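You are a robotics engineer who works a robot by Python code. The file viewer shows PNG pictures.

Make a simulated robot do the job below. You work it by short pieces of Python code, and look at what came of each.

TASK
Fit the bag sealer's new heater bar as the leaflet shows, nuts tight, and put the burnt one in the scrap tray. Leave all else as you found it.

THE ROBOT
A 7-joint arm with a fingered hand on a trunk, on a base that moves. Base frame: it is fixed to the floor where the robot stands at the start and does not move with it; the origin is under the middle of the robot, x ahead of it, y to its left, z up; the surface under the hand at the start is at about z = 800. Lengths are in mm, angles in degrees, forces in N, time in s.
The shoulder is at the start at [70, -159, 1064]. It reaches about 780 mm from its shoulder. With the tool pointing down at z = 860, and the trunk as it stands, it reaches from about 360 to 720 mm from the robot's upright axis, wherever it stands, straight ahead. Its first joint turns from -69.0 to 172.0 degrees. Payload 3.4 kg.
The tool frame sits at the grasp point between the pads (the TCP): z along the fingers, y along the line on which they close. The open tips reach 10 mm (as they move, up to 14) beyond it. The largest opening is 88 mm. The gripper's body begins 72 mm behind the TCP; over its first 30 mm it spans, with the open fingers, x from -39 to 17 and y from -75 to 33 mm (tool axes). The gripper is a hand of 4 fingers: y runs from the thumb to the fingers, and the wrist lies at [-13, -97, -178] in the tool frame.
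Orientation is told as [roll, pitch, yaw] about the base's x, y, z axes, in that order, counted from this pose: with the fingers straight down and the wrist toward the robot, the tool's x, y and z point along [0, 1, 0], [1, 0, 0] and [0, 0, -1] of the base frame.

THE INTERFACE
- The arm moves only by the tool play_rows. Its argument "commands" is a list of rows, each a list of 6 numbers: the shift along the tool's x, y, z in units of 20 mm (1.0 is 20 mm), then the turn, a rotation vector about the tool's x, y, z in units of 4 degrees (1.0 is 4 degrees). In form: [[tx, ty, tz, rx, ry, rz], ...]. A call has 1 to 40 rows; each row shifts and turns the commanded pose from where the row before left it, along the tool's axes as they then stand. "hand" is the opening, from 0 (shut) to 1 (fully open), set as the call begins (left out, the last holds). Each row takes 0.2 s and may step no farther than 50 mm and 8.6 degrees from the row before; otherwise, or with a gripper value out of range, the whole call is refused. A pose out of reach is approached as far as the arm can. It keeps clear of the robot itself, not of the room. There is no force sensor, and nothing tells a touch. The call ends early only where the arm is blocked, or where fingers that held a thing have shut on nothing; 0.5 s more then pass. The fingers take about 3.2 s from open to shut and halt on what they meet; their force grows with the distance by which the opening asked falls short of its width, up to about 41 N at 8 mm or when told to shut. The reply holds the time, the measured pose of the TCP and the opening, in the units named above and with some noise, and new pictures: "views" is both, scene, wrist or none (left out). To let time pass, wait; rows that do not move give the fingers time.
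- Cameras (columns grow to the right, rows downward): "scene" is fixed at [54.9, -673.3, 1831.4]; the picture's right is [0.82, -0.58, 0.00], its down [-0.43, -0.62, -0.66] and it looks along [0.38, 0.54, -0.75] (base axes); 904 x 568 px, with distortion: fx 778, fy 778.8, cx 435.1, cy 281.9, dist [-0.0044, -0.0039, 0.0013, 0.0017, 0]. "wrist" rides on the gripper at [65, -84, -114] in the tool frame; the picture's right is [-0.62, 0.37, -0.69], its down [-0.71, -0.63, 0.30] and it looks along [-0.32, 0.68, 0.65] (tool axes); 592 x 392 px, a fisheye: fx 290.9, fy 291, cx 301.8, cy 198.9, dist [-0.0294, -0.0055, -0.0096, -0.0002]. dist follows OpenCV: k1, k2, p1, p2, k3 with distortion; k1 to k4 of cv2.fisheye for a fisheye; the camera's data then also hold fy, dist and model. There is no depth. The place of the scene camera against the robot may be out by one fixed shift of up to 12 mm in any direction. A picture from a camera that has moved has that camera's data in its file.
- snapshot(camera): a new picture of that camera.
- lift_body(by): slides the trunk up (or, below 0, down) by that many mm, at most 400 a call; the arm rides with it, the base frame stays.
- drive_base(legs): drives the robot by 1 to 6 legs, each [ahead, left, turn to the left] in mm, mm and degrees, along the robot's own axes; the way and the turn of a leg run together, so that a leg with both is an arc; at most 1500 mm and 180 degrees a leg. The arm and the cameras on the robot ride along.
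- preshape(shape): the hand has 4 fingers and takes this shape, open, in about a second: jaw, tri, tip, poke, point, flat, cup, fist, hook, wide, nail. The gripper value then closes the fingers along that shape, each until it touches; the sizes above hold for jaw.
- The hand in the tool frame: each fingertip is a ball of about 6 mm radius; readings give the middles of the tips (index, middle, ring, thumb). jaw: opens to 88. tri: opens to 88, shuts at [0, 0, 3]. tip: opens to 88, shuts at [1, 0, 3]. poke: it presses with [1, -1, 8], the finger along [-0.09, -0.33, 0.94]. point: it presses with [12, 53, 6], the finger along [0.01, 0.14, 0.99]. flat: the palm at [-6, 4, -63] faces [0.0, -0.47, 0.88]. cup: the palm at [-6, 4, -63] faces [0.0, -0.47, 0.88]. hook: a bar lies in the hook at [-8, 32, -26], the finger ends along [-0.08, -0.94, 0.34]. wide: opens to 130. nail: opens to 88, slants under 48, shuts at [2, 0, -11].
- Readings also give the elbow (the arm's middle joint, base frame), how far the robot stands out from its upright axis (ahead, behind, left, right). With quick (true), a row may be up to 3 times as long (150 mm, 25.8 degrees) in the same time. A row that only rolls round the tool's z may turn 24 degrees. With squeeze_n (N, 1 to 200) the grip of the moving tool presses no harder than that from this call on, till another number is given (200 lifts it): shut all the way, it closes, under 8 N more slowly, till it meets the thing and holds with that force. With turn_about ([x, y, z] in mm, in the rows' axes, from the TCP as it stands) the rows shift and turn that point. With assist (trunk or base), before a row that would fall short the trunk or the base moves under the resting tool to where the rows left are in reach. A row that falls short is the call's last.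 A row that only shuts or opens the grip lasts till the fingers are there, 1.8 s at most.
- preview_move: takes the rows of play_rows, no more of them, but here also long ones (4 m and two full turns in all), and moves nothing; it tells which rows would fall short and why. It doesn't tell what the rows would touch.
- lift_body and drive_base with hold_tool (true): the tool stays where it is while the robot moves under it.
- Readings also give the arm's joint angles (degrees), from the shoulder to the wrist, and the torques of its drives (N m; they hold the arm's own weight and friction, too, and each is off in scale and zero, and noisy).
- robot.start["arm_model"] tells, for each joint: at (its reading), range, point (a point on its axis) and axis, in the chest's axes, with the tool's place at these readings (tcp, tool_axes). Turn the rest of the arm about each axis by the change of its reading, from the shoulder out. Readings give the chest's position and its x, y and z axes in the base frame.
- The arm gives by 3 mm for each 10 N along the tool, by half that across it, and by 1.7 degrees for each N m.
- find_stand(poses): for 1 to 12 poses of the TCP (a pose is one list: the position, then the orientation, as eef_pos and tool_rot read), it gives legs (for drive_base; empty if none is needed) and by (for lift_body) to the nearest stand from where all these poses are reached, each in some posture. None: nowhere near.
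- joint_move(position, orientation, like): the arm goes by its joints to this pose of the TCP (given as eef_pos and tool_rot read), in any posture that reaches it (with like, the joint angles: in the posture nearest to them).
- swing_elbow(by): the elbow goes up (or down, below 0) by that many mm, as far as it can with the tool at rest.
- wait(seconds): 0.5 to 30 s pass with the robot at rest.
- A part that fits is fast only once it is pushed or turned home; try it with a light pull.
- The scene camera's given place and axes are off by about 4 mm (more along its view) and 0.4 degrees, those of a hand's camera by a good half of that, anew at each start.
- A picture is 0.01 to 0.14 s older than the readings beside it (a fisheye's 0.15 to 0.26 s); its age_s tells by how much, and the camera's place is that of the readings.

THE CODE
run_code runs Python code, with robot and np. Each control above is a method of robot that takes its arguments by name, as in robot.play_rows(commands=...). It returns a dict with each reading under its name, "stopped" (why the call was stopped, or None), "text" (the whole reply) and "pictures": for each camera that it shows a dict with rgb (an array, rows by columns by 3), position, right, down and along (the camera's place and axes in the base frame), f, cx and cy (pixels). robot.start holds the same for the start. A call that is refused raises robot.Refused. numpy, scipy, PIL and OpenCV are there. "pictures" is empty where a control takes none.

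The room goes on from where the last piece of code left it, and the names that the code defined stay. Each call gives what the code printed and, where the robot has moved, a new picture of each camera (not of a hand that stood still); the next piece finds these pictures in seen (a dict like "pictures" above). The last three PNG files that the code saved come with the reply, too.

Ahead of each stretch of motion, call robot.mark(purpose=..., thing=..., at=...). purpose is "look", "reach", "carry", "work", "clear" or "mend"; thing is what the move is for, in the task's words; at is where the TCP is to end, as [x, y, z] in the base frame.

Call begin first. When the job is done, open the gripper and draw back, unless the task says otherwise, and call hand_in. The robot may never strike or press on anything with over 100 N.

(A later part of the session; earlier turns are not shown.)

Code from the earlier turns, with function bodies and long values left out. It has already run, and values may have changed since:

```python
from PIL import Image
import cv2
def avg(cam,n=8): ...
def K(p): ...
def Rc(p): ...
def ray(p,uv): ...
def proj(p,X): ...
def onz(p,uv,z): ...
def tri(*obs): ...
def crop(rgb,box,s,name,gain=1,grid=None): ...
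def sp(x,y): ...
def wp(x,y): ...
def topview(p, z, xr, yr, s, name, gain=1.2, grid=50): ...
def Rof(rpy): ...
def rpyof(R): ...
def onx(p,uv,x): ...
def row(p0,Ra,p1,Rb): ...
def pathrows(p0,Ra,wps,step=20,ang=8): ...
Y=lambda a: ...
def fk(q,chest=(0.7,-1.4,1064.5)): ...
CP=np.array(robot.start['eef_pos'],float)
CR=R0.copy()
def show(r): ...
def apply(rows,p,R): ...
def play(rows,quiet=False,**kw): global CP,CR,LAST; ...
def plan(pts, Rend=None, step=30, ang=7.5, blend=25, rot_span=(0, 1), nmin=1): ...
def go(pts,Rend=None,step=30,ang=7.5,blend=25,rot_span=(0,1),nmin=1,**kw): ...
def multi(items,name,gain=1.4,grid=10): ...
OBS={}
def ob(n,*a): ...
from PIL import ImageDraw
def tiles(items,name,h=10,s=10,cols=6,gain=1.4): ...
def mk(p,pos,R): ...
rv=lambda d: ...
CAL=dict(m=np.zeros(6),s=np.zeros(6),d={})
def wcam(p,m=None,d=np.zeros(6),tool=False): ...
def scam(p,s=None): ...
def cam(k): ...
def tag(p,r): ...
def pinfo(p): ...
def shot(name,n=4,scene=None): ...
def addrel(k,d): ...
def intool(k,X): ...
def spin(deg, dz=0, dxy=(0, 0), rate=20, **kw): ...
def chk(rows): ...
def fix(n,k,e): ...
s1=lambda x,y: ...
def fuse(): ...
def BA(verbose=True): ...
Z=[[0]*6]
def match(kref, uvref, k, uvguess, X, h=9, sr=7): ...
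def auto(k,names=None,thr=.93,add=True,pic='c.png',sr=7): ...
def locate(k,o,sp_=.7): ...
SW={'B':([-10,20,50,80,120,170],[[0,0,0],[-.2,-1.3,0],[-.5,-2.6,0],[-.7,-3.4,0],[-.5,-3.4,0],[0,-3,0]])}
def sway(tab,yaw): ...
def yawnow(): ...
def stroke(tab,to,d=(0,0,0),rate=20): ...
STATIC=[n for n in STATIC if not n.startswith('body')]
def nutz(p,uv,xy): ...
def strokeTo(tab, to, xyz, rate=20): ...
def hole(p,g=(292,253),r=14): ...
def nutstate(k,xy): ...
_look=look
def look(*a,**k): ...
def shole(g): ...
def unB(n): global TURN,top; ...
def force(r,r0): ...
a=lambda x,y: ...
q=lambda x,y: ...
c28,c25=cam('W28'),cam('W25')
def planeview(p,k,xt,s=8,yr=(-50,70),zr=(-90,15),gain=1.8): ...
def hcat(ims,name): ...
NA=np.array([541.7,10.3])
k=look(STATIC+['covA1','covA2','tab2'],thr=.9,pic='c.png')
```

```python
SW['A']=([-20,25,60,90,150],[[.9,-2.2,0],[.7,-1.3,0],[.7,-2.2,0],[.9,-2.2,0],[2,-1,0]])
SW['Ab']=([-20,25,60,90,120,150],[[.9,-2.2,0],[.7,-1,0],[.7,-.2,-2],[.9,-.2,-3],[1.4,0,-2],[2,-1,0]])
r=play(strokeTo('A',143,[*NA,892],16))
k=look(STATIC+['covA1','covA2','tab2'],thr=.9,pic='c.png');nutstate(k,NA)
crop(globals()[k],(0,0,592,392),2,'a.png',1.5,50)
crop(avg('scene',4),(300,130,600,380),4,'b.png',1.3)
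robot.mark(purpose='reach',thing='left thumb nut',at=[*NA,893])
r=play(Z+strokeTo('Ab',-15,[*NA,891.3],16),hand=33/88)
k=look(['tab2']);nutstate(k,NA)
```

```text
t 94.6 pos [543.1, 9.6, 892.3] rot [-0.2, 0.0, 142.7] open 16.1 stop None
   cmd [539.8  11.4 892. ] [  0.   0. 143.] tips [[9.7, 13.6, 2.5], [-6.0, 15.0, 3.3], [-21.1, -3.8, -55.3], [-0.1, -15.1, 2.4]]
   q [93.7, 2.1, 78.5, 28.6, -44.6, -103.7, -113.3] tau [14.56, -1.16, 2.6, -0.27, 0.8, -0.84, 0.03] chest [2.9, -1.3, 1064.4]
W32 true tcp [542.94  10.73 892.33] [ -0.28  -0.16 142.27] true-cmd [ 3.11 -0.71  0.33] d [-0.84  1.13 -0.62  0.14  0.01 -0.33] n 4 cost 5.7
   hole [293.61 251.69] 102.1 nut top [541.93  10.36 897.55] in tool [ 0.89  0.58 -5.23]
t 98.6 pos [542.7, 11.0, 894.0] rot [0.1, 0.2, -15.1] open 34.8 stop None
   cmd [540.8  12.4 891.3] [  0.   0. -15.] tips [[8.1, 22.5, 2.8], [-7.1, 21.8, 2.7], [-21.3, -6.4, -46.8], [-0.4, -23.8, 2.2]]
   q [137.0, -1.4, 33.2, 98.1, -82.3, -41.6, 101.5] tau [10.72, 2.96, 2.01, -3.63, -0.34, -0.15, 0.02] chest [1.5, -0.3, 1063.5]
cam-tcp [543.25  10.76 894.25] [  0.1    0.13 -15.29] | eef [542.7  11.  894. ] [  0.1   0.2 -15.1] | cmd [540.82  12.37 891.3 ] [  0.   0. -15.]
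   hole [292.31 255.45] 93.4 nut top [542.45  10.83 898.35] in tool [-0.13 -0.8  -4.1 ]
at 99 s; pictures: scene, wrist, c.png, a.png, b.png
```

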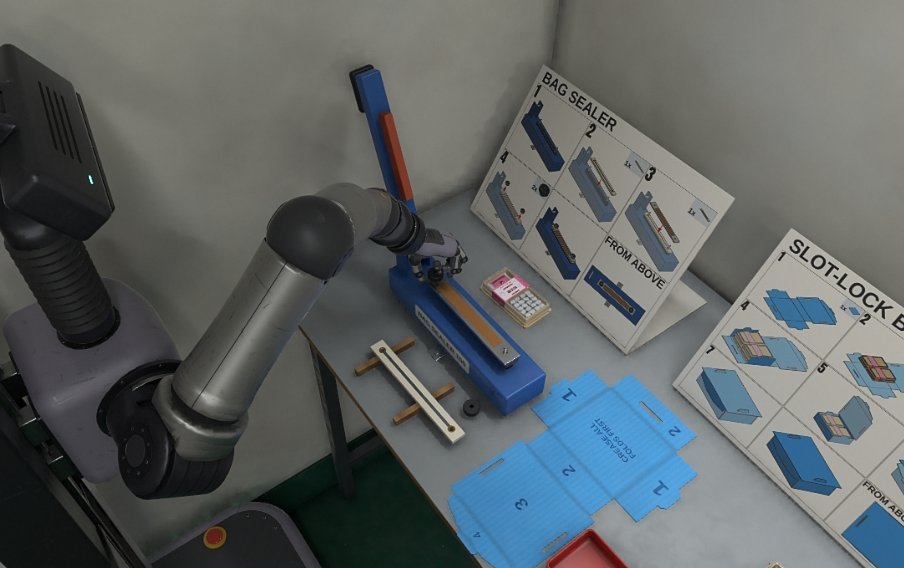

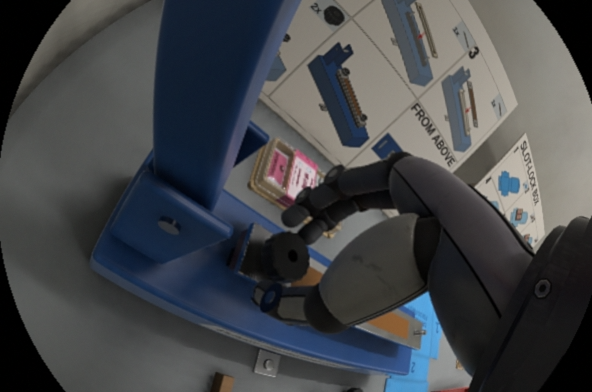

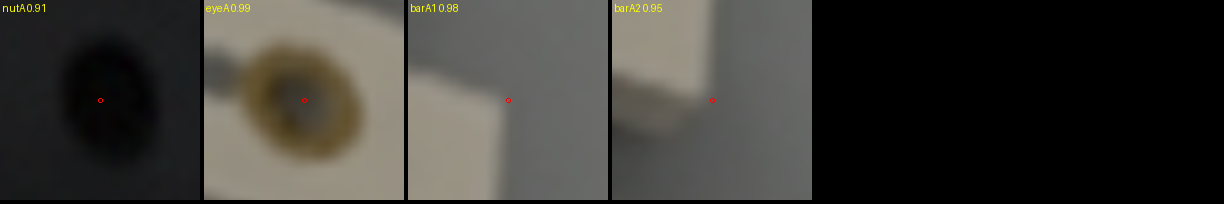

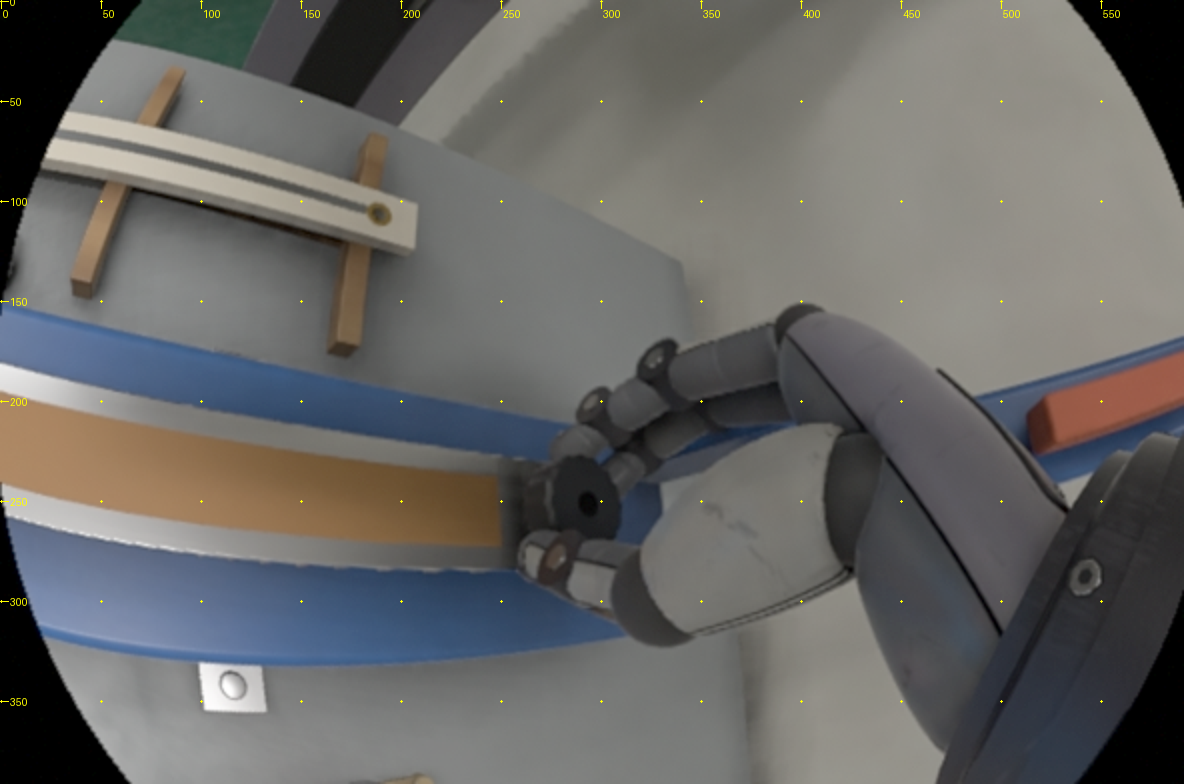

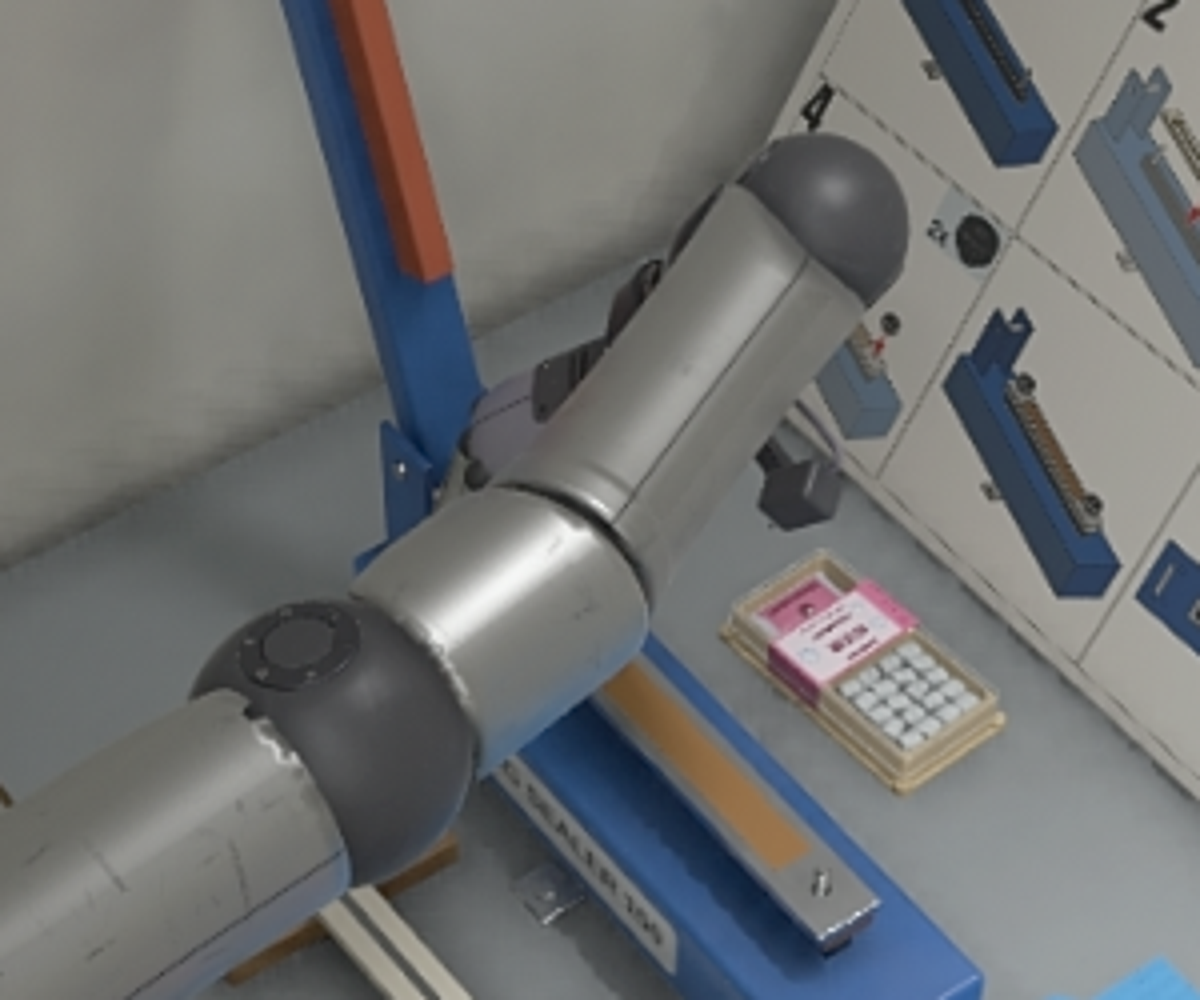

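```python
STATIC=[n for n in STATIC if n!='nutA']
def shole(g,xy):
    p=avg('scene',8);a=p['rgb'].astype(float).mean(2);r=4;u0,v0=int(g[0])-r,int(g[1])-r;w=a[v0:v0+2*r+1,u0:u0+2*r+1]
    b=cv2.GaussianBlur(w,(0,0),.8);i,j=np.unravel_index(b.argmin(),b.shape);V,U=np.mgrid[:w.shape[0],:w.shape[1]];dd=np.hypot(U-j,V-i)
    bg=np.median(w[(dd>2.8)&(dd<4.5)]);m=np.clip((bg-w)/(bg-b.min())-.2,0,1)*(dd<3.1)
    return nutz(scam(p),np.array([(m*U).sum()/m.sum()+u0,(m*V).sum()/m.sum()+v0]),xy)
look=_look
print('scene',shole((435.4,271),NA))
TURN=158
def brief(r): print('t',r['clock'],r['eef_pos'],r['tool_rot'],'open',r['opening'],'tau',r['joint torques'][:4],'tips',[r['fingertips'][i] for i in(0,1,3)],r['stopped'])
def unA(n,bias):
    global TURN
    for i in range(n):
        top=897.5+TURN/360
        robot.mark(purpose='work',thing='left thumb nut',at=[*NA,top-4])
        r=play(Z*2+strokeTo('A',143,[NA[0]-.8,NA[1],top-6+bias],19),hand=.12,quiet=True);brief(r);TURN+=158
        k=look(thr=.9);t1=nutstate(k,NA)[2];top=897.5+TURN/360
        print('TURN',TURN,'expected',round(top,1),'seen',round(t1,1))
        if r['stopped'] or t1>top+1.3: print('free?');return
        robot.mark(purpose='reach',thing='left thumb nut',at=[*NA,top-5])
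        r=play(Z+strokeTo('Ab',-15,[NA[0]-.4,NA[1]-.2,top-7],20),hand=33/88,quiet=True)
        k=look(['tab2']);nutstate(k,NA);print('scene',shole((435.4,271-TURN/360*.35),NA))
        if r['stopped']: return
unA(4,1.5)
```

```text
scene [541.11  10.71 898.88]
t 102.1 [541.5, 9.4, 893.6] [-0.2, -0.2, 142.8] open 15.6 tau [16.31, -0.9, 2.82, -0.45] tips [[9.0, 13.3, 2.1], [-3.9, 15.5, 2.9], [-3.9, -15.7, 2.0]] None
W34 true tcp [540.58   9.95 892.31] [ -0.39  -0.35 142.41] true-cmd [ 1.55 -1.49 -1.13] d [-1.42  0.12 -1.95  0.16 -0.08 -0.43] n 4 cost 10.9
   hole [294.46 253.97] 89.6 nut top [540.7   10.07 897.48] in tool [-0.2   0.01 -5.17]
TURN 316 expected 898.4 seen 897.5
cam-tcp [542.19  10.39 892.55] [  0.02  -0.08 -15.34] | eef [541.7   9.8 891.6] [  0.   -0.1 -15.4] | cmd [540.42  12.17 891.38] [  0.   0. -15.]
   hole [295.21 253.69] 92.2 nut top [541.97  10.5  898.62] in tool [ 0.05 -0.22 -6.07]
scene [539.78  11.64 898.84]
t 109.4 [541.3, 7.7, 892.9] [-0.4, -0.2, 143.0] open 16.0 tau [17.69, -0.8, 3.66, -0.98] tips [[6.8, 14.6, 1.9], [-6.4, 14.6, 3.8], [1.5, -15.1, 1.9]] None
W36 true tcp [540.6    8.51 892.38] [ -0.54  -0.32 142.36] true-cmd [ 1.58 -2.93 -1.5 ] d [-0.76  0.42 -1.16  0.18 -0.01 -0.6 ] n 4 cost 10.3
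   hole [296.36 254.68] 103.2 nut top [540.96  10.13 897.3 ] in tool [-1.55  0.74 -4.9 ]
TURN 474 expected 898.8 seen 897.3
cam-tcp [542.91  10.81 894.97] [  0.17  -0.02 -15.15] | eef [542.1  11.6 894.7] [  0.1   0.2 -15.1] | cmd [540.42  12.17 891.82] [  0.   0. -15.]
   hole [293.87 254.89] 91.6 nut top [542.31  10.73 900.01] in tool [-0.22 -0.57 -5.04]
scene [540.36  11.24 898.99]
t 116.8 [542.1, 8.5, 896.1] [0.0, -0.5, 143.0] open 15.0 tau [16.31, -1.05, 3.22, -1.19] tips [[6.8, 12.9, 3.1], [-7.1, 15.9, 3.8], [-2.0, -14.8, 1.9]] None
W38 true tcp [540.71   9.01 893.42] [ -0.36  -0.43 142.4 ] true-cmd [ 1.69 -2.43 -0.89] d [-1.37  0.64 -1.87  0.18 -0.14 -0.52] n 4 cost 13.1
   hole [294.94 254.33] 97.9 nut top [540.86  10.1  897.9 ] in tool [-0.98  0.59 -4.47]
TURN 632 expected 899.3 seen 897.9
cam-tcp [542.67  10.71 894.38] [ -0.01   0.23 -15.15] | eef [542.8  11.3 893.8] [  0.    0.4 -15.1] | cmd [540.42  12.17 892.26] [  0.   0. -15.]
   hole [293.81 255.24] 94.2 nut top [541.99  10.5  899.27] in tool [-0.37 -0.63 -4.88]
scene [541.01  10.79 899.47]
t 123.8 [542.7, 8.5, 894.5] [-0.1, -0.4, 142.6] open 16.5 tau [17.09, -0.79, 3.55, -1.08] tips [[7.0, 13.9, 2.4], [-3.4, 16.2, 2.5], [-5.2, -14.8, 0.7]] None
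W40 true tcp [540.6    9.35 893.04] [ -0.45  -0.43 142.35] true-cmd [ 1.57 -2.09 -1.71] d [-2.14  0.12 -2.28  0.15 -0.13 -0.36] n 4 cost 13.1
   hole [295.51 254.13] 97.6 nut top [540.78  10.09 898.29] in tool [-0.74  0.35 -5.24]
TURN 790 expected 899.7 seen 898.3
cam-tcp [541.93  12.07 894.46] [ -0.09   0.12 -15.12] | eef [542.1  12.5 895.1] [ -0.2   0.1 -15.1] | cmd [540.42  12.17 892.69] [  0.   0. -15.]
   hole [295.85 254.87] 90.5 nut top [542.08  10.57 899.23] in tool [-1.41  0.53 -4.77]
scene [540.48  11.16 899.4 ]
at 127 s; pictures: scene, wrist
```

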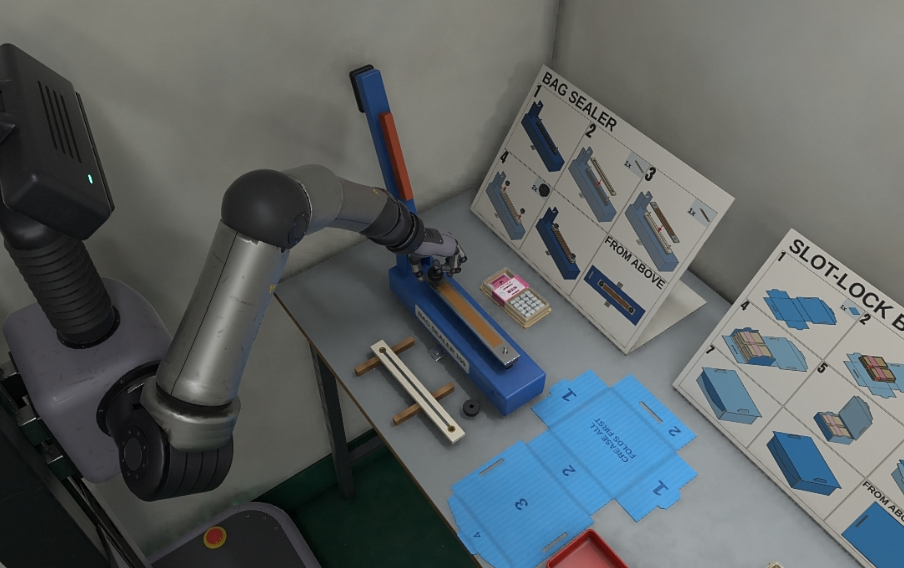

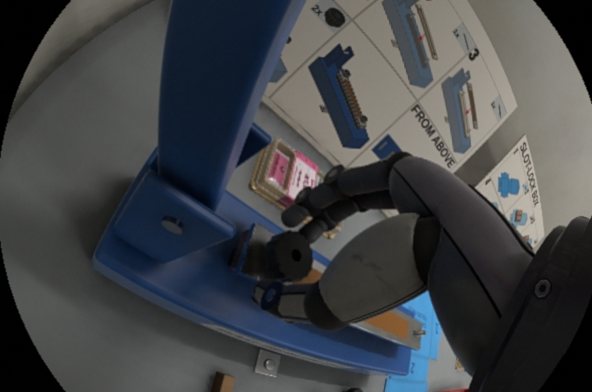

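```python
def shiftof(pa,pb,uv,h=8,sr=14,up=4):
    def patch(p,hh):
        g=np.arange(-hh*up,hh*up+1)/up;U,V=np.meshgrid(g+uv[0],g+uv[1]);return cv2.remap(p['rgb'],U.astype(np.float32),V.astype(np.float32),cv2.INTER_CUBIC)
    S=cv2.matchTemplate(patch(pb,h+sr),patch(pa,h),cv2.TM_CCOEFF_NORMED);_,mx,_,(j,i)=cv2.minMaxLoc(S)
    return np.array([j,i])/up-sr,round(mx,2)
c=cam('W29');dz=proj(c,[*NA,898.5])-proj(c,[*NA,897.5]);print('px per mm',dz)
for k in ['W29','W33','W35','W37','W39','W41']:
    p=globals()[k];s1_,m1=shiftof(W29,p,(234,270));s2_,m2=shiftof(W29,p,(249,221))
    print(k,s1_,s2_,m1,m2,hole(p)[0]-hole(W29)[0]-(s1_+s2_)/2)
multi([(W29,(220,205,320,295),6),(W41,(225,207,325,297),6)],'a.png',2)
```

```text
px per mm [ 1.36 -0.35]
W29 [0. 0.] [0. 0.] 1.0 1.0 [0. 0.]
W33 [3.25 2.25] [4.25 2.5 ] 0.78 0.92 [0.69 0.36]
W35 [6.5  1.75] [6.  1.5] 0.77 0.97 [ 1.08 -0.65]
W37 [4.75 2.5 ] [4.75 2.75] 0.83 0.95 [ 1.25 -0.44]
W39 [4.   2.25] [4.5 3. ] 0.86 0.93 [ 1.69 -0.1 ]
W41 [5.5 3. ] [5.5  2.75] 0.79 0.94 [ 2.47 -0.71]
at 127 s; pictures: a.png
```

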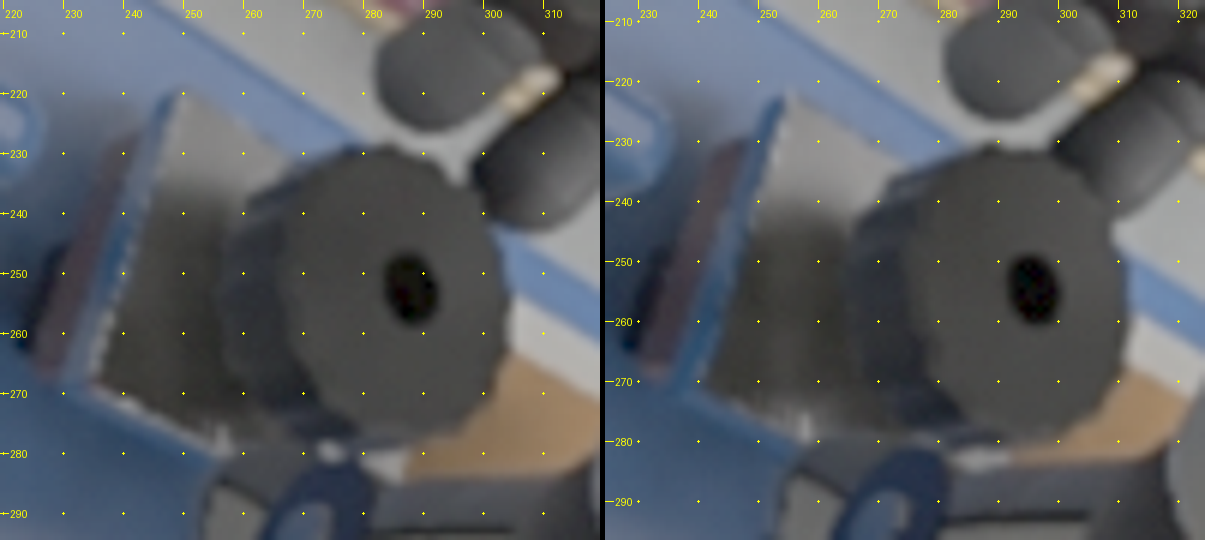

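```python
def riseA(p):
    s1_,m1=shiftof(W29,p,(234,270));s2_,m2=shiftof(W29,p,(249,221));e=hole(p)[0]-hole(W29)[0]-(s1_+s2_)/2
    return e@dz/(dz@dz)
def unA(n,bias):
    global TURN
    for i in range(n):
        top=897.3+TURN/360
        robot.mark(purpose='work',thing='left thumb nut',at=[*NA,top-4])
        r=play(Z*2+strokeTo('A',143,[NA[0]-.8,NA[1]+.5,top-6+bias],19),hand=.12,quiet=True);brief(r);TURN+=158
        k=look(thr=.9);t1=nutstate(k,NA)[2]+1.2;top=897.3+TURN/360
        print('TURN',TURN,'expected',round(top,1),'seen',round(t1,1))
        if r['stopped'] or t1>top+1.2 or r['joint torques'][0]<15.5: print('free?');return
        robot.mark(purpose='reach',thing='left thumb nut',at=[*NA,top-5])
        r=play(Z+strokeTo('Ab',-15,[NA[0]-.6,NA[1]-1.2,top-7],20),hand=33/88,quiet=True);print(r['joint angles'])
        k=look(['tab2']);nutstate(k,NA);print('rise',riseA(globals()[k]))
        if r['stopped']: return
unA(5,2.6)
```

```text
t 131.2 [541.3, 8.5, 895.9] [-0.2, -0.2, 142.9] open 15.1 tau [17.33, -0.71, 3.76, -0.36] tips [[8.2, 13.7, 2.6], [-5.8, 15.3, 3.6], [1.5, -14.8, 1.7]] None
W42 true tcp [540.3    8.99 893.24] [ -0.31  -0.23 142.7 ] true-cmd [ 1.27 -2.95 -2.86] d [-0.83  0.02 -2.46  0.14 -0.1  -0.3 ] n 4 cost 9.5
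   hole [296.2  254.93] 100.0 nut top [540.88  10.11 898.57] in tool [-1.26  0.24 -5.32]
TURN 948 expected 899.9 seen 899.8
[143.9, -13.4, 22.8, 98.7, -65.6, -28.8, 95.7]
cam-tcp [542.5   10.33 895.16] [ -0.1   -0.13 -14.95] | eef [542.5  10.4 894.5] [  0.   0. -15.] | cmd [540.22  11.17 892.93] [  0.   0. -15.]
   hole [292.1  254.04] 92.8 nut top [542.32  10.75 899.25] in tool [ 0.35 -0.27 -4.09]
rise 2.0367361581619443
t 138.7 [543.7, 9.8, 896.7] [-0.1, -0.3, 142.8] open 15.9 tau [16.82, -0.94, 3.8, -0.95] tips [[9.2, 12.8, 3.3], [-5.9, 15.6, 3.8], [-2.3, -15.7, 2.2]] None
W44 true tcp [540.96  10.48 893.45] [ -0.17  -0.34 142.51] true-cmd [ 1.93 -1.46 -3.08] d [-2.43 -0.19 -3.69  0.15 -0.13 -0.31] n 4 cost 17.0
   hole [293.47 253.14] 98.3 nut top [540.68  10.05 898.54] in tool [ 0.49 -0.01 -5.09]
TURN 1106 expected 900.4 seen 899.7
[143.5, -12.3, 23.7, 98.7, -67.2, -30.0, 96.6]
cam-tcp [541.4    9.8  895.78] [  0.13  -0.01 -15.2 ] | eef [541.3   8.9 895.4] [  0.1   0.  -15.1] | cmd [540.22  11.17 893.37] [  0.   0. -15.]
   hole [292.82 252.88] 92.0 nut top [541.73  10.32 900.39] in tool [ 0.6   0.18 -4.6 ]
rise 2.607172269054435
t 146.0 [542.4, 8.5, 897.0] [-0.1, -0.4, 142.9] open 14.8 tau [18.02, -0.36, 3.29, -1.06] tips [[8.2, 13.0, 3.8], [-6.0, 15.1, 3.9], [-1.1, -15.7, 2.0]] None
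W46 true tcp [541.4   10.31 894.39] [ -0.36  -0.55 142.23] true-cmd [ 2.37 -1.63 -2.58] d [-0.89  0.85 -2.37  0.21 -0.16 -0.7 ] n 4 cost 16.2
   hole [293.31 252.55] 97.8 nut top [540.77  10.07 899.18] in tool [ 0.54  0.41 -4.79]
TURN 1264 expected 900.8 seen 900.4
[143.8, -12.8, 23.1, 98.7, -66.0, -29.1, 95.8]
cam-tcp [542.19  10.27 897.46] [  0.3    0.1  -15.06] | eef [542.5  10.3 897.7] [  0.2   0.2 -15.1] | cmd [540.22  11.17 893.81] [  0.   0. -15.]
   hole [292.44 253.28] 95.3 nut top [542.34  10.77 901.83] in tool [ 0.55  0.01 -4.38]
rise 2.578647894462272
t 153.3 [542.8, 9.2, 896.7] [-0.1, -0.5, 142.9] open 17.4 tau [17.35, -0.45, 3.25, -0.29] tips [[9.0, 14.8, 2.5], [-7.1, 15.8, 2.9], [2.3, -14.1, 2.2]] None
W48 true tcp [543.24  10.12 896.56] [ -0.05  -0.57 142.88] true-cmd [ 4.21 -1.82 -0.85] d [ 0.06  0.3   0.03  0.02  0.   -0.03] n 3 cost 0.5
   hole [294.17 252.1 ] 95.0 nut top [542.36  10.47 901.4 ] in tool [ 0.25  0.96 -4.83]
TURN 1422 expected 901.2 seen 902.6
free?
at 153 s; pictures: scene, wrist
```

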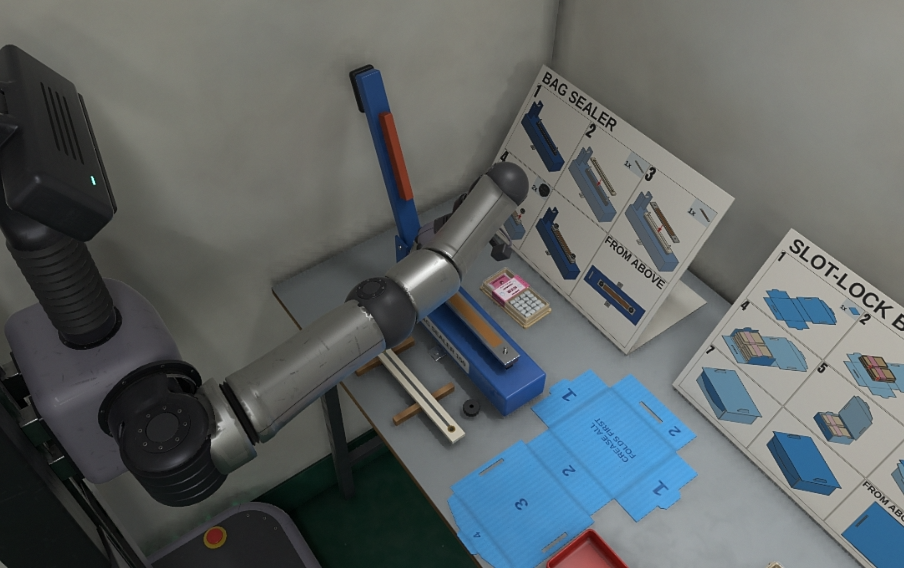

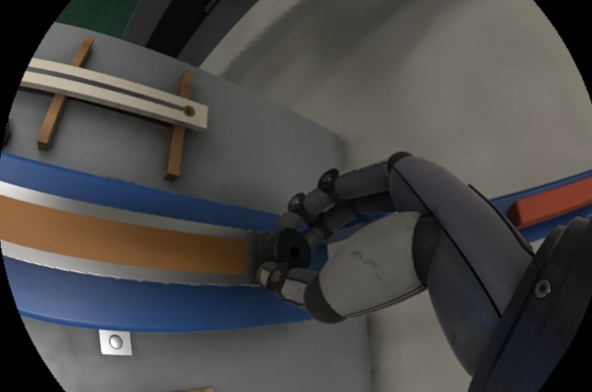

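```python
c=cam('W32');dz2=proj(c,[*NA,898.5])-proj(c,[*NA,897.5])
def riseA2(p):
    s1_,m1=shiftof(W32,p,(247,238),h=6);s2_,m2=shiftof(W32,p,(247,272),h=6);e=hole(p)[0]-hole(W32)[0]-1.07*(s1_+s2_)/2
    return round(e@dz2/(dz2@dz2)+.44,2),s1_,s2_,m1,m2
for i in range(32,49,2): print(i,riseA2(globals()['W%d'%i]),list(globals()['W%d'%i]['o']))
multi([(W32,(230,205,330,295),6),(W48,(230,205,330,295),6)],'a.png',2)
```

```text
32 (np.float64(0.44), array([0., 0.]), array([0., 0.]), 1.0, 1.0) ['nutA', 'eyeA', 'barA1', 'barA2']
34 (np.float64(0.81), array([0.25, 2.75]), array([0.5 , 2.25]), 0.99, 0.97) ['tapeA1', 'eyeA', 'barA1', 'barA2']
36 (np.float64(1.09), array([2.25, 2.5 ]), array([1.  , 2.75]), 0.97, 0.96) ['tapeA1', 'eyeA', 'barA1', 'barA2']
38 (np.float64(1.33), array([0.  , 3.25]), array([0.25, 2.5 ]), 0.99, 0.98) ['tapeA1', 'eyeA', 'barA1', 'barA2']
40 (np.float64(1.76), array([0.  , 3.25]), array([0.25, 2.5 ]), 0.98, 0.97) ['tapeA1', 'eyeA', 'barA1', 'barA2']
42 (np.float64(2.21), array([0.25, 4.  ]), array([0., 3.]), 0.98, 0.99) ['tapeA1', 'eyeA', 'barA1', 'barA2']
44 (np.float64(2.36), array([-2.5 ,  2.25]), array([-2.75,  1.5 ]), 0.98, 0.96) ['tapeA1', 'eyeA', 'barA1', 'barA2']
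46 (np.float64(2.97), array([-3.5 ,  2.25]), array([-3.5 ,  1.25]), 0.98, 0.98) ['tapeA1', 'eyeA', 'barA1', 'barA2']
48 (np.float64(2.89), array([-2.  ,  2.25]), array([-3.,  1.]), 0.96, 0.98) ['eyeA', 'barA1', 'barA2']
at 153 s; pictures: a.png
```

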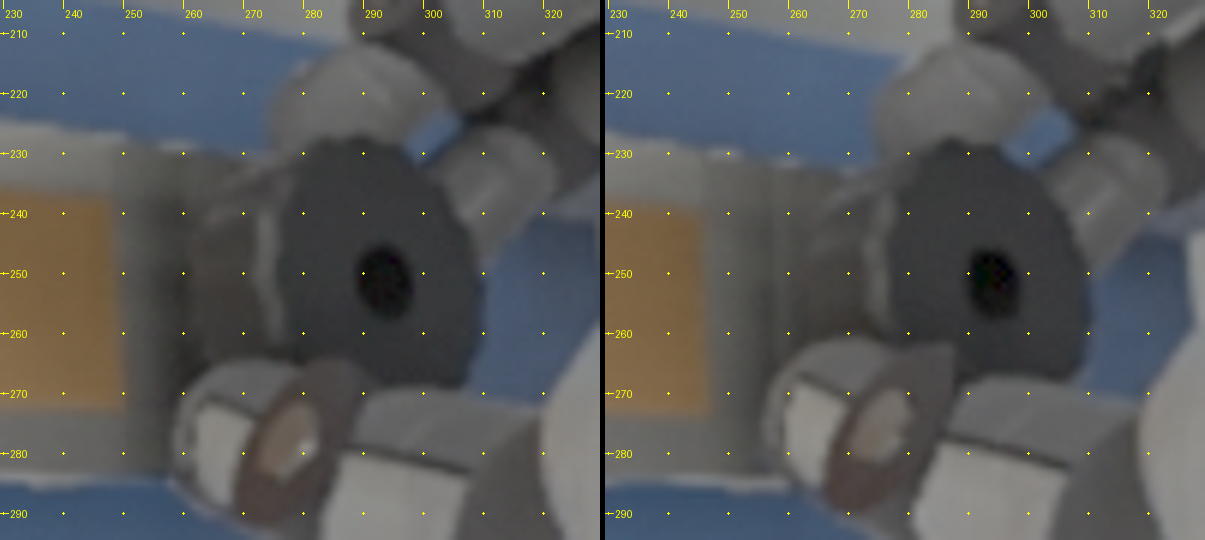

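```python
rise=3.1
def unA(n,bias):
    global TURN,rise
    for i in range(n):
        top=897.5+rise
        robot.mark(purpose='reach',thing='left thumb nut',at=[*NA,top-5])
        r=play(Z*2+strokeTo('Ab',-15,[NA[0]-.6,NA[1]-.5,top-7.5],20),hand=34.5/88,quiet=True)
        k=look(['tab2']);nutstate(k,NA);print('rise at regrip',riseA(globals()[k]))
        if r['stopped']: return
        robot.mark(purpose='work',thing='left thumb nut',at=[*NA,top-4])
        r=play(Z*2+strokeTo('A',143,[NA[0]-.8,NA[1]+.5,top-6+bias],19),hand=.12,quiet=True);brief(r);TURN+=158
        k=look(['tab2']);rr=riseA2(globals()[k]);rise+=.4
        print('TURN',TURN,'expected',round(rise,1),'seen',rr)
        if r['stopped'] or rr[0]>rise+1 or r['joint torques'][0]<15.5: print('free?');return
unA(4,3)
```

```text
cam-tcp [542.58  11.5  897.01] [  0.06  -0.07 -15.15] | eef [541.6  11.7 897.1] [  0.    0.1 -15.1] | cmd [540.22  11.87 893.1 ] [  0.   0. -15.]
   hole [294.69 254.15] 95.3 nut top [542.62  10.96 901.97] in tool [-0.5   0.19 -4.96]
rise at regrip 2.7512774701462748
t 160.6 [541.4, 8.6, 899.5] [-0.2, -0.2, 143.0] open 16.3 tau [16.03, -0.94, 2.8, -0.89] tips [[9.1, 12.9, 3.6], [-3.1, 17.3, 3.0], [-2.6, -13.5, 1.3]] None
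cam-tcp [541.89   9.17 900.35] [ -0.14  -0.29 142.81] | eef [541.4   8.6 899.5] [ -0.2  -0.2 143. ] | cmd [539.03  11.94 897.6 ] [  0.   0. 143.]
TURN 1580 expected 3.5 seen (np.float64(7.22), array([-3.5 ,  4.25]), array([-4. ,  2.5]), 0.96, 0.94)
free?
at 161 s; pictures: scene, wrist
```

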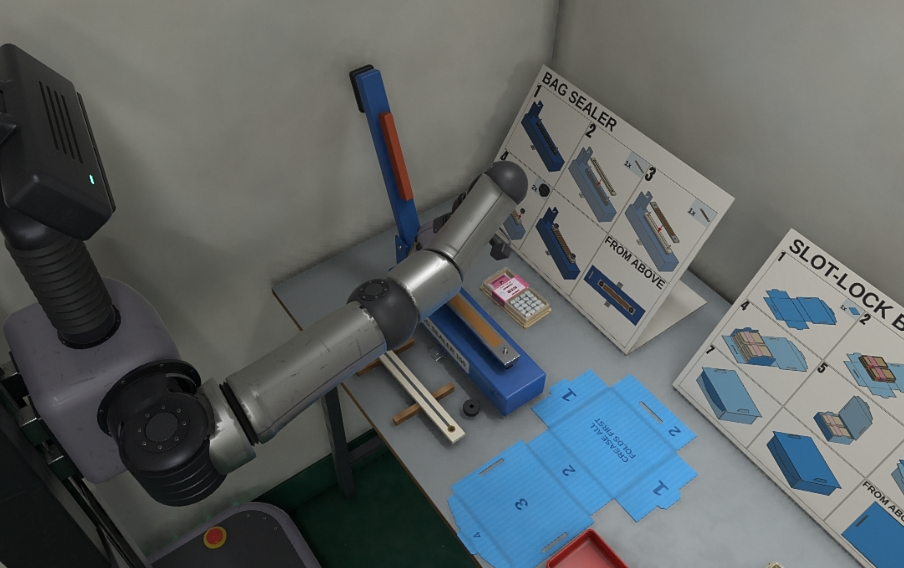

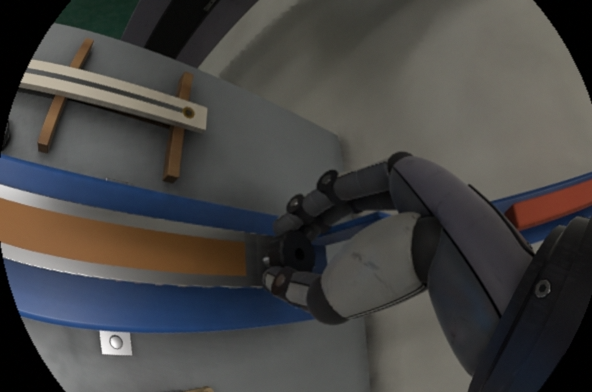

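```python
robot.mark(purpose='carry',thing='left thumb nut',at=[458,35,811])
r=go([[CP[0],CP[1],932],[457,25,928],[457,35,821]],Y(90),step=22,blend=20,rot_span=(.1,.75))
k=look(pic='c.png',thr=.88);print(hole(globals()[k]))
crop(globals()[k],(0,0,592,392),2.2,'a.png',1.5,50)
multi([(W25,(230,195,340,325),5),(globals()[k],(230,195,340,325),5)],'b.png',1.9)
```

```text
t 164.0 pos [459.4, 34.2, 823.4] rot [0.0, -0.2, 89.8] open 17.1 stop None
   cmd [457.  35. 821.] [ 0.  0. 90.] tips [[8.4, 13.3, 3.0], [-6.6, 17.7, 3.1], [-21.0, -3.3, -55.9], [-0.2, -14.9, 1.3]]
   q [100.1, 33.7, 65.4, 98.4, -57.6, -39.6, -43.9] tau [11.85, -0.37, 4.97, -0.75, 0.22, 0.34, 0.03] chest [0.6, -0.8, 1064.2]
W51 true tcp [458.88  33.66 822.51] [ 0.1  -0.17 89.87] true-cmd [ 1.88 -1.34  1.51] d [-0.42 -1.01 -0.64  0.02 -0.01  0.01] n 2 cost 1.7
(array([300.17, 253.96]), np.float64(94.1))
at 164 s; pictures: scene, wrist, c.png, a.png, b.png
```

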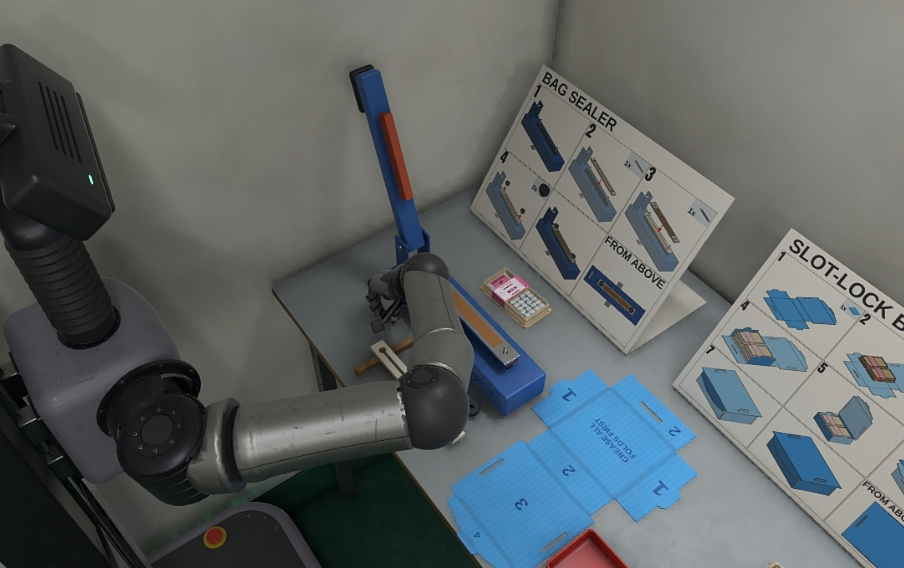

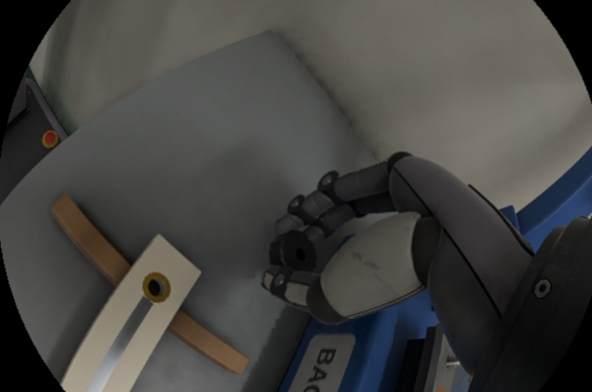

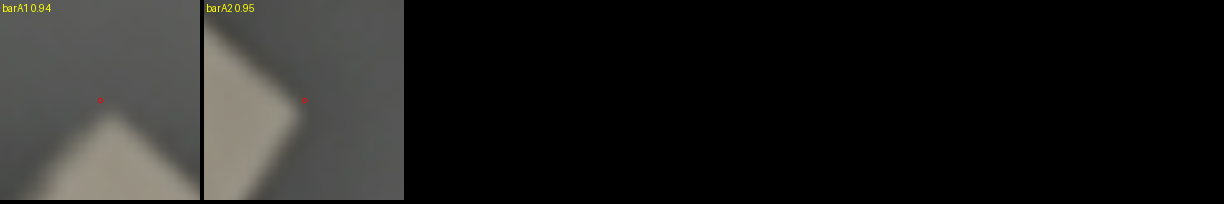

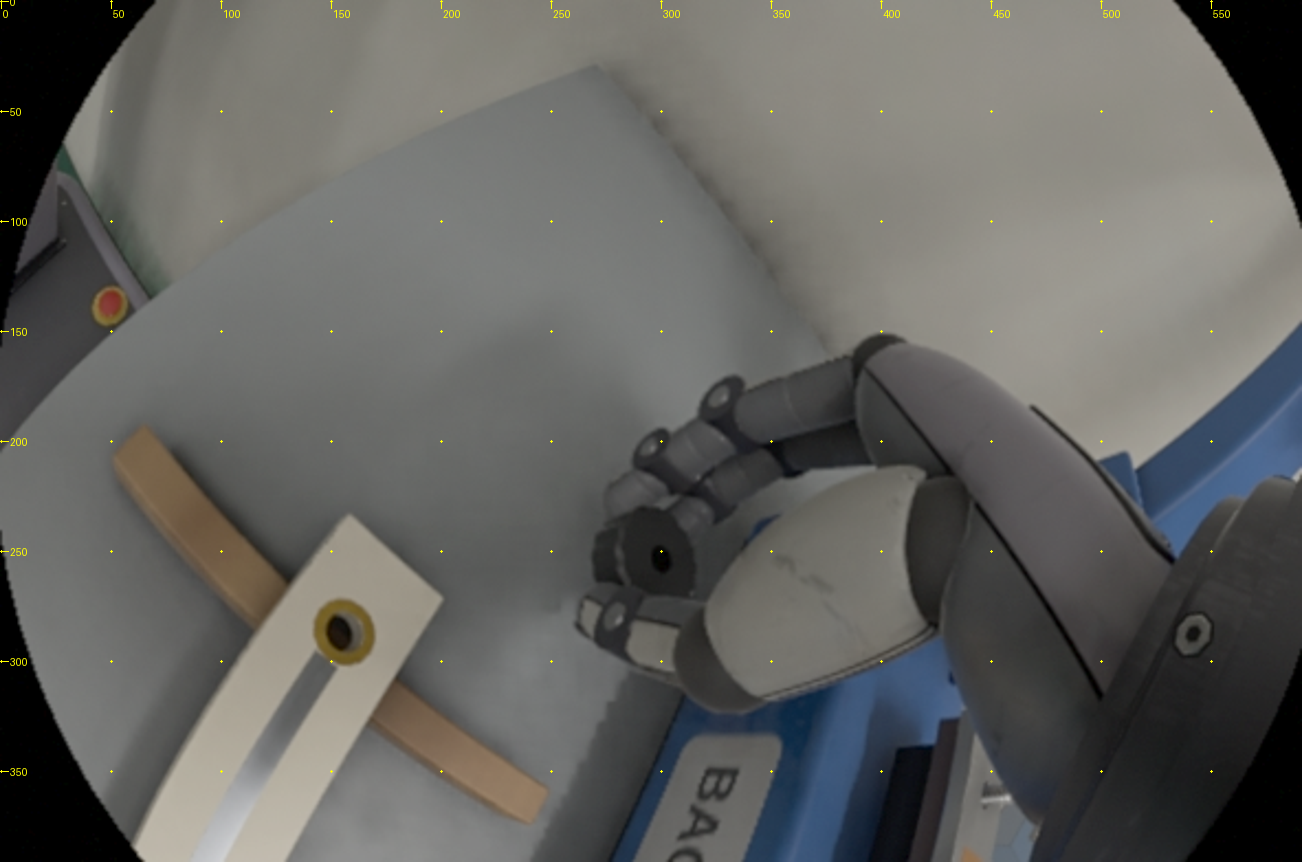

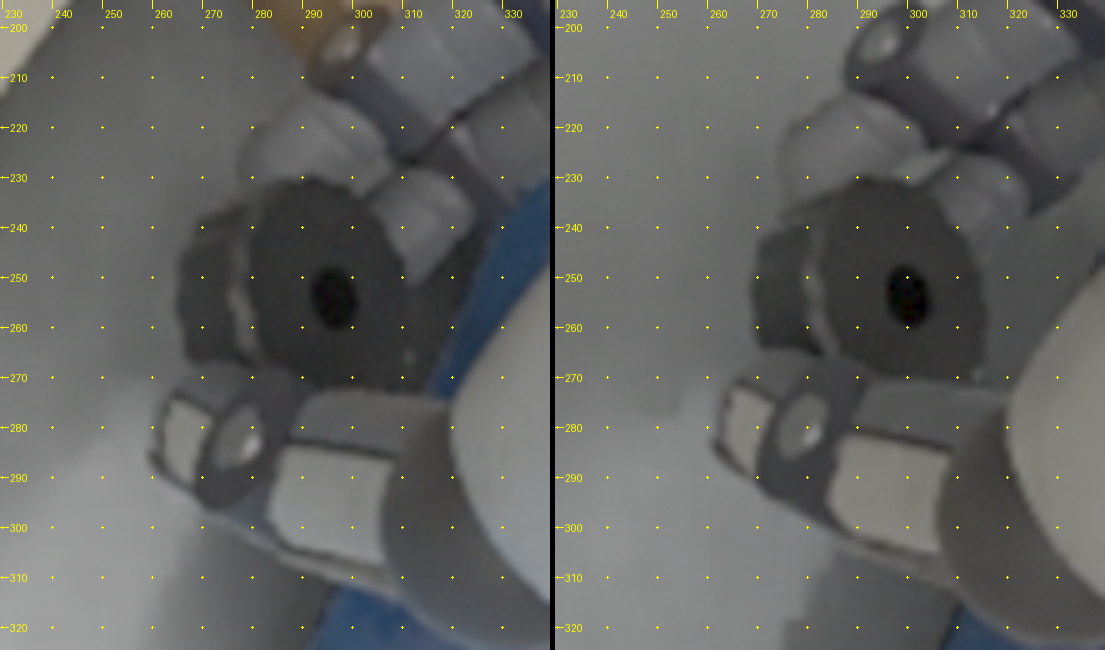

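```python
r0=LAST
r=go([[457,35,806]],step=8)
print('force on hand',force(r,r0))
k=look(thr=.88);print(hole(globals()[k]))
```

```text
t 165.0 pos [459.3, 33.9, 809.9] rot [-0.1, -0.3, 89.8] open 17.9 stop None
   cmd [457.  35. 806.] [ 0.  0. 90.] tips [[8.4, 13.3, 3.0], [-8.5, 16.5, 3.5], [-21.0, -3.3, -55.0], [0.1, -13.8, 2.1]]
   q [98.7, 33.3, 64.8, 97.6, -57.9, -38.3, -44.9] tau [10.7, -0.11, 3.62, -0.61, -0.19, 0.11, -0.02] chest [-0.4, -1.5, 1064.9]
force on hand [-0.62  0.67  3.72]
W52 true tcp [459.81  33.64 810.07] [ 0.02 -0.4  89.74] true-cmd [ 2.81 -1.36  4.07] d [ 0.37 -0.85 -0.11  0.01  0.01  0.  ] n 2 cost 1.2
(array([299.82, 254.27]), np.float64(97.7))
at 165 s; pictures: scene, wrist
```

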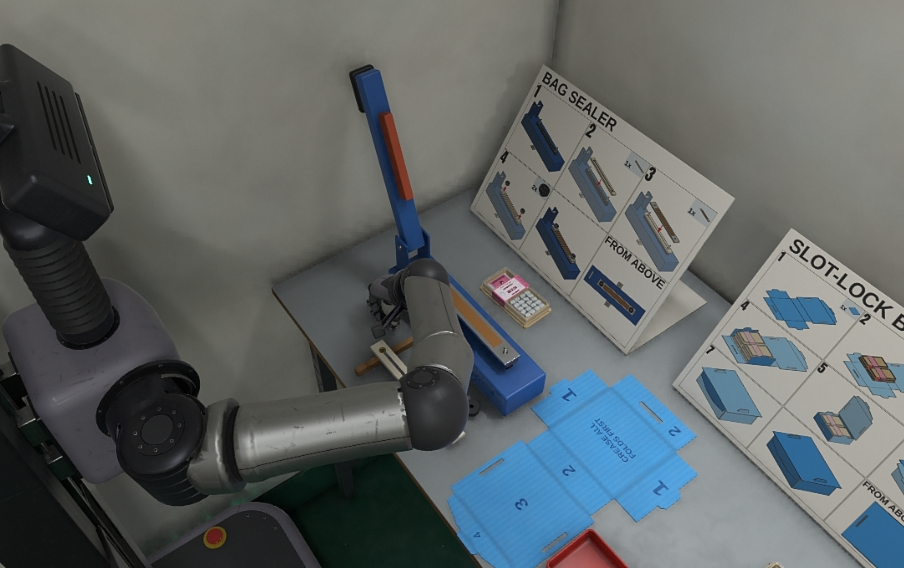

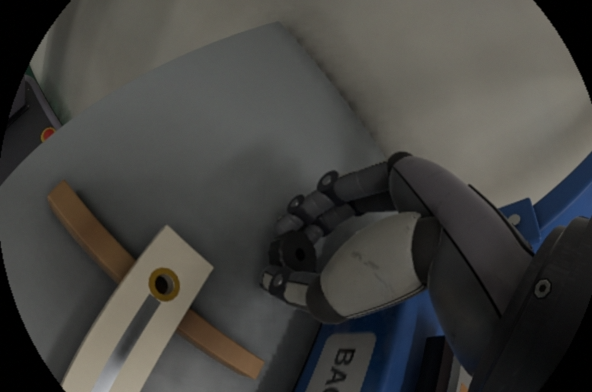

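```python
PARKA=dict(CP=CP.copy(),CR=CR.copy())
robot.mark(purpose='clear',thing='left thumb nut',at=[459,34,810])
r=play(Z*2,hand=42/88)
k=look(thr=.88);uv,ar=hole(globals()[k],(298,254));PARKA['k']=k;PARKA['X']=onz(cam(k),uv,815.3);print(uv,ar,PARKA['X'])
multi([(W51,(385,310,475,392),7),(W25,(385,275,455,345),8)],'a.png',2)
multi([(W25,(405,105,475,175),8),(W7,(195,95,295,220),6)],'b.png',1.8)
multi([(W32,(20,25,220,185),6)],'c.png',1.6)
```

```text
t 166.9 pos [459.6, 33.9, 809.8] rot [0.1, -0.1, 89.8] open 40.4 stop None
   cmd [457.  35. 806.] [ 0.  0. 90.] tips [[7.0, 27.0, 3.6], [-7.0, 25.8, 3.4], [-20.9, -4.3, -47.8], [-0.2, -24.8, 2.4]]
   q [98.8, 33.2, 64.7, 97.6, -57.9, -38.3, -44.8] tau [10.49, -0.53, 3.8, -0.66, -0.01, 0.07, -0.05] chest [-0.1, -1.6, 1064.8]
W53 true tcp [459.89  33.84 809.89] [ 0.05 -0.31 89.66] true-cmd [ 2.89 -1.16  3.89] d [ 0.14 -0.62 -0.16  0.01  0.01 -0.  ] n 2 cost 0.7
[301.05 254.49] 96.1 [463.59  36.37 815.3 ]
at 167 s; pictures: scene, wrist, a.png, b.png, c.png
```

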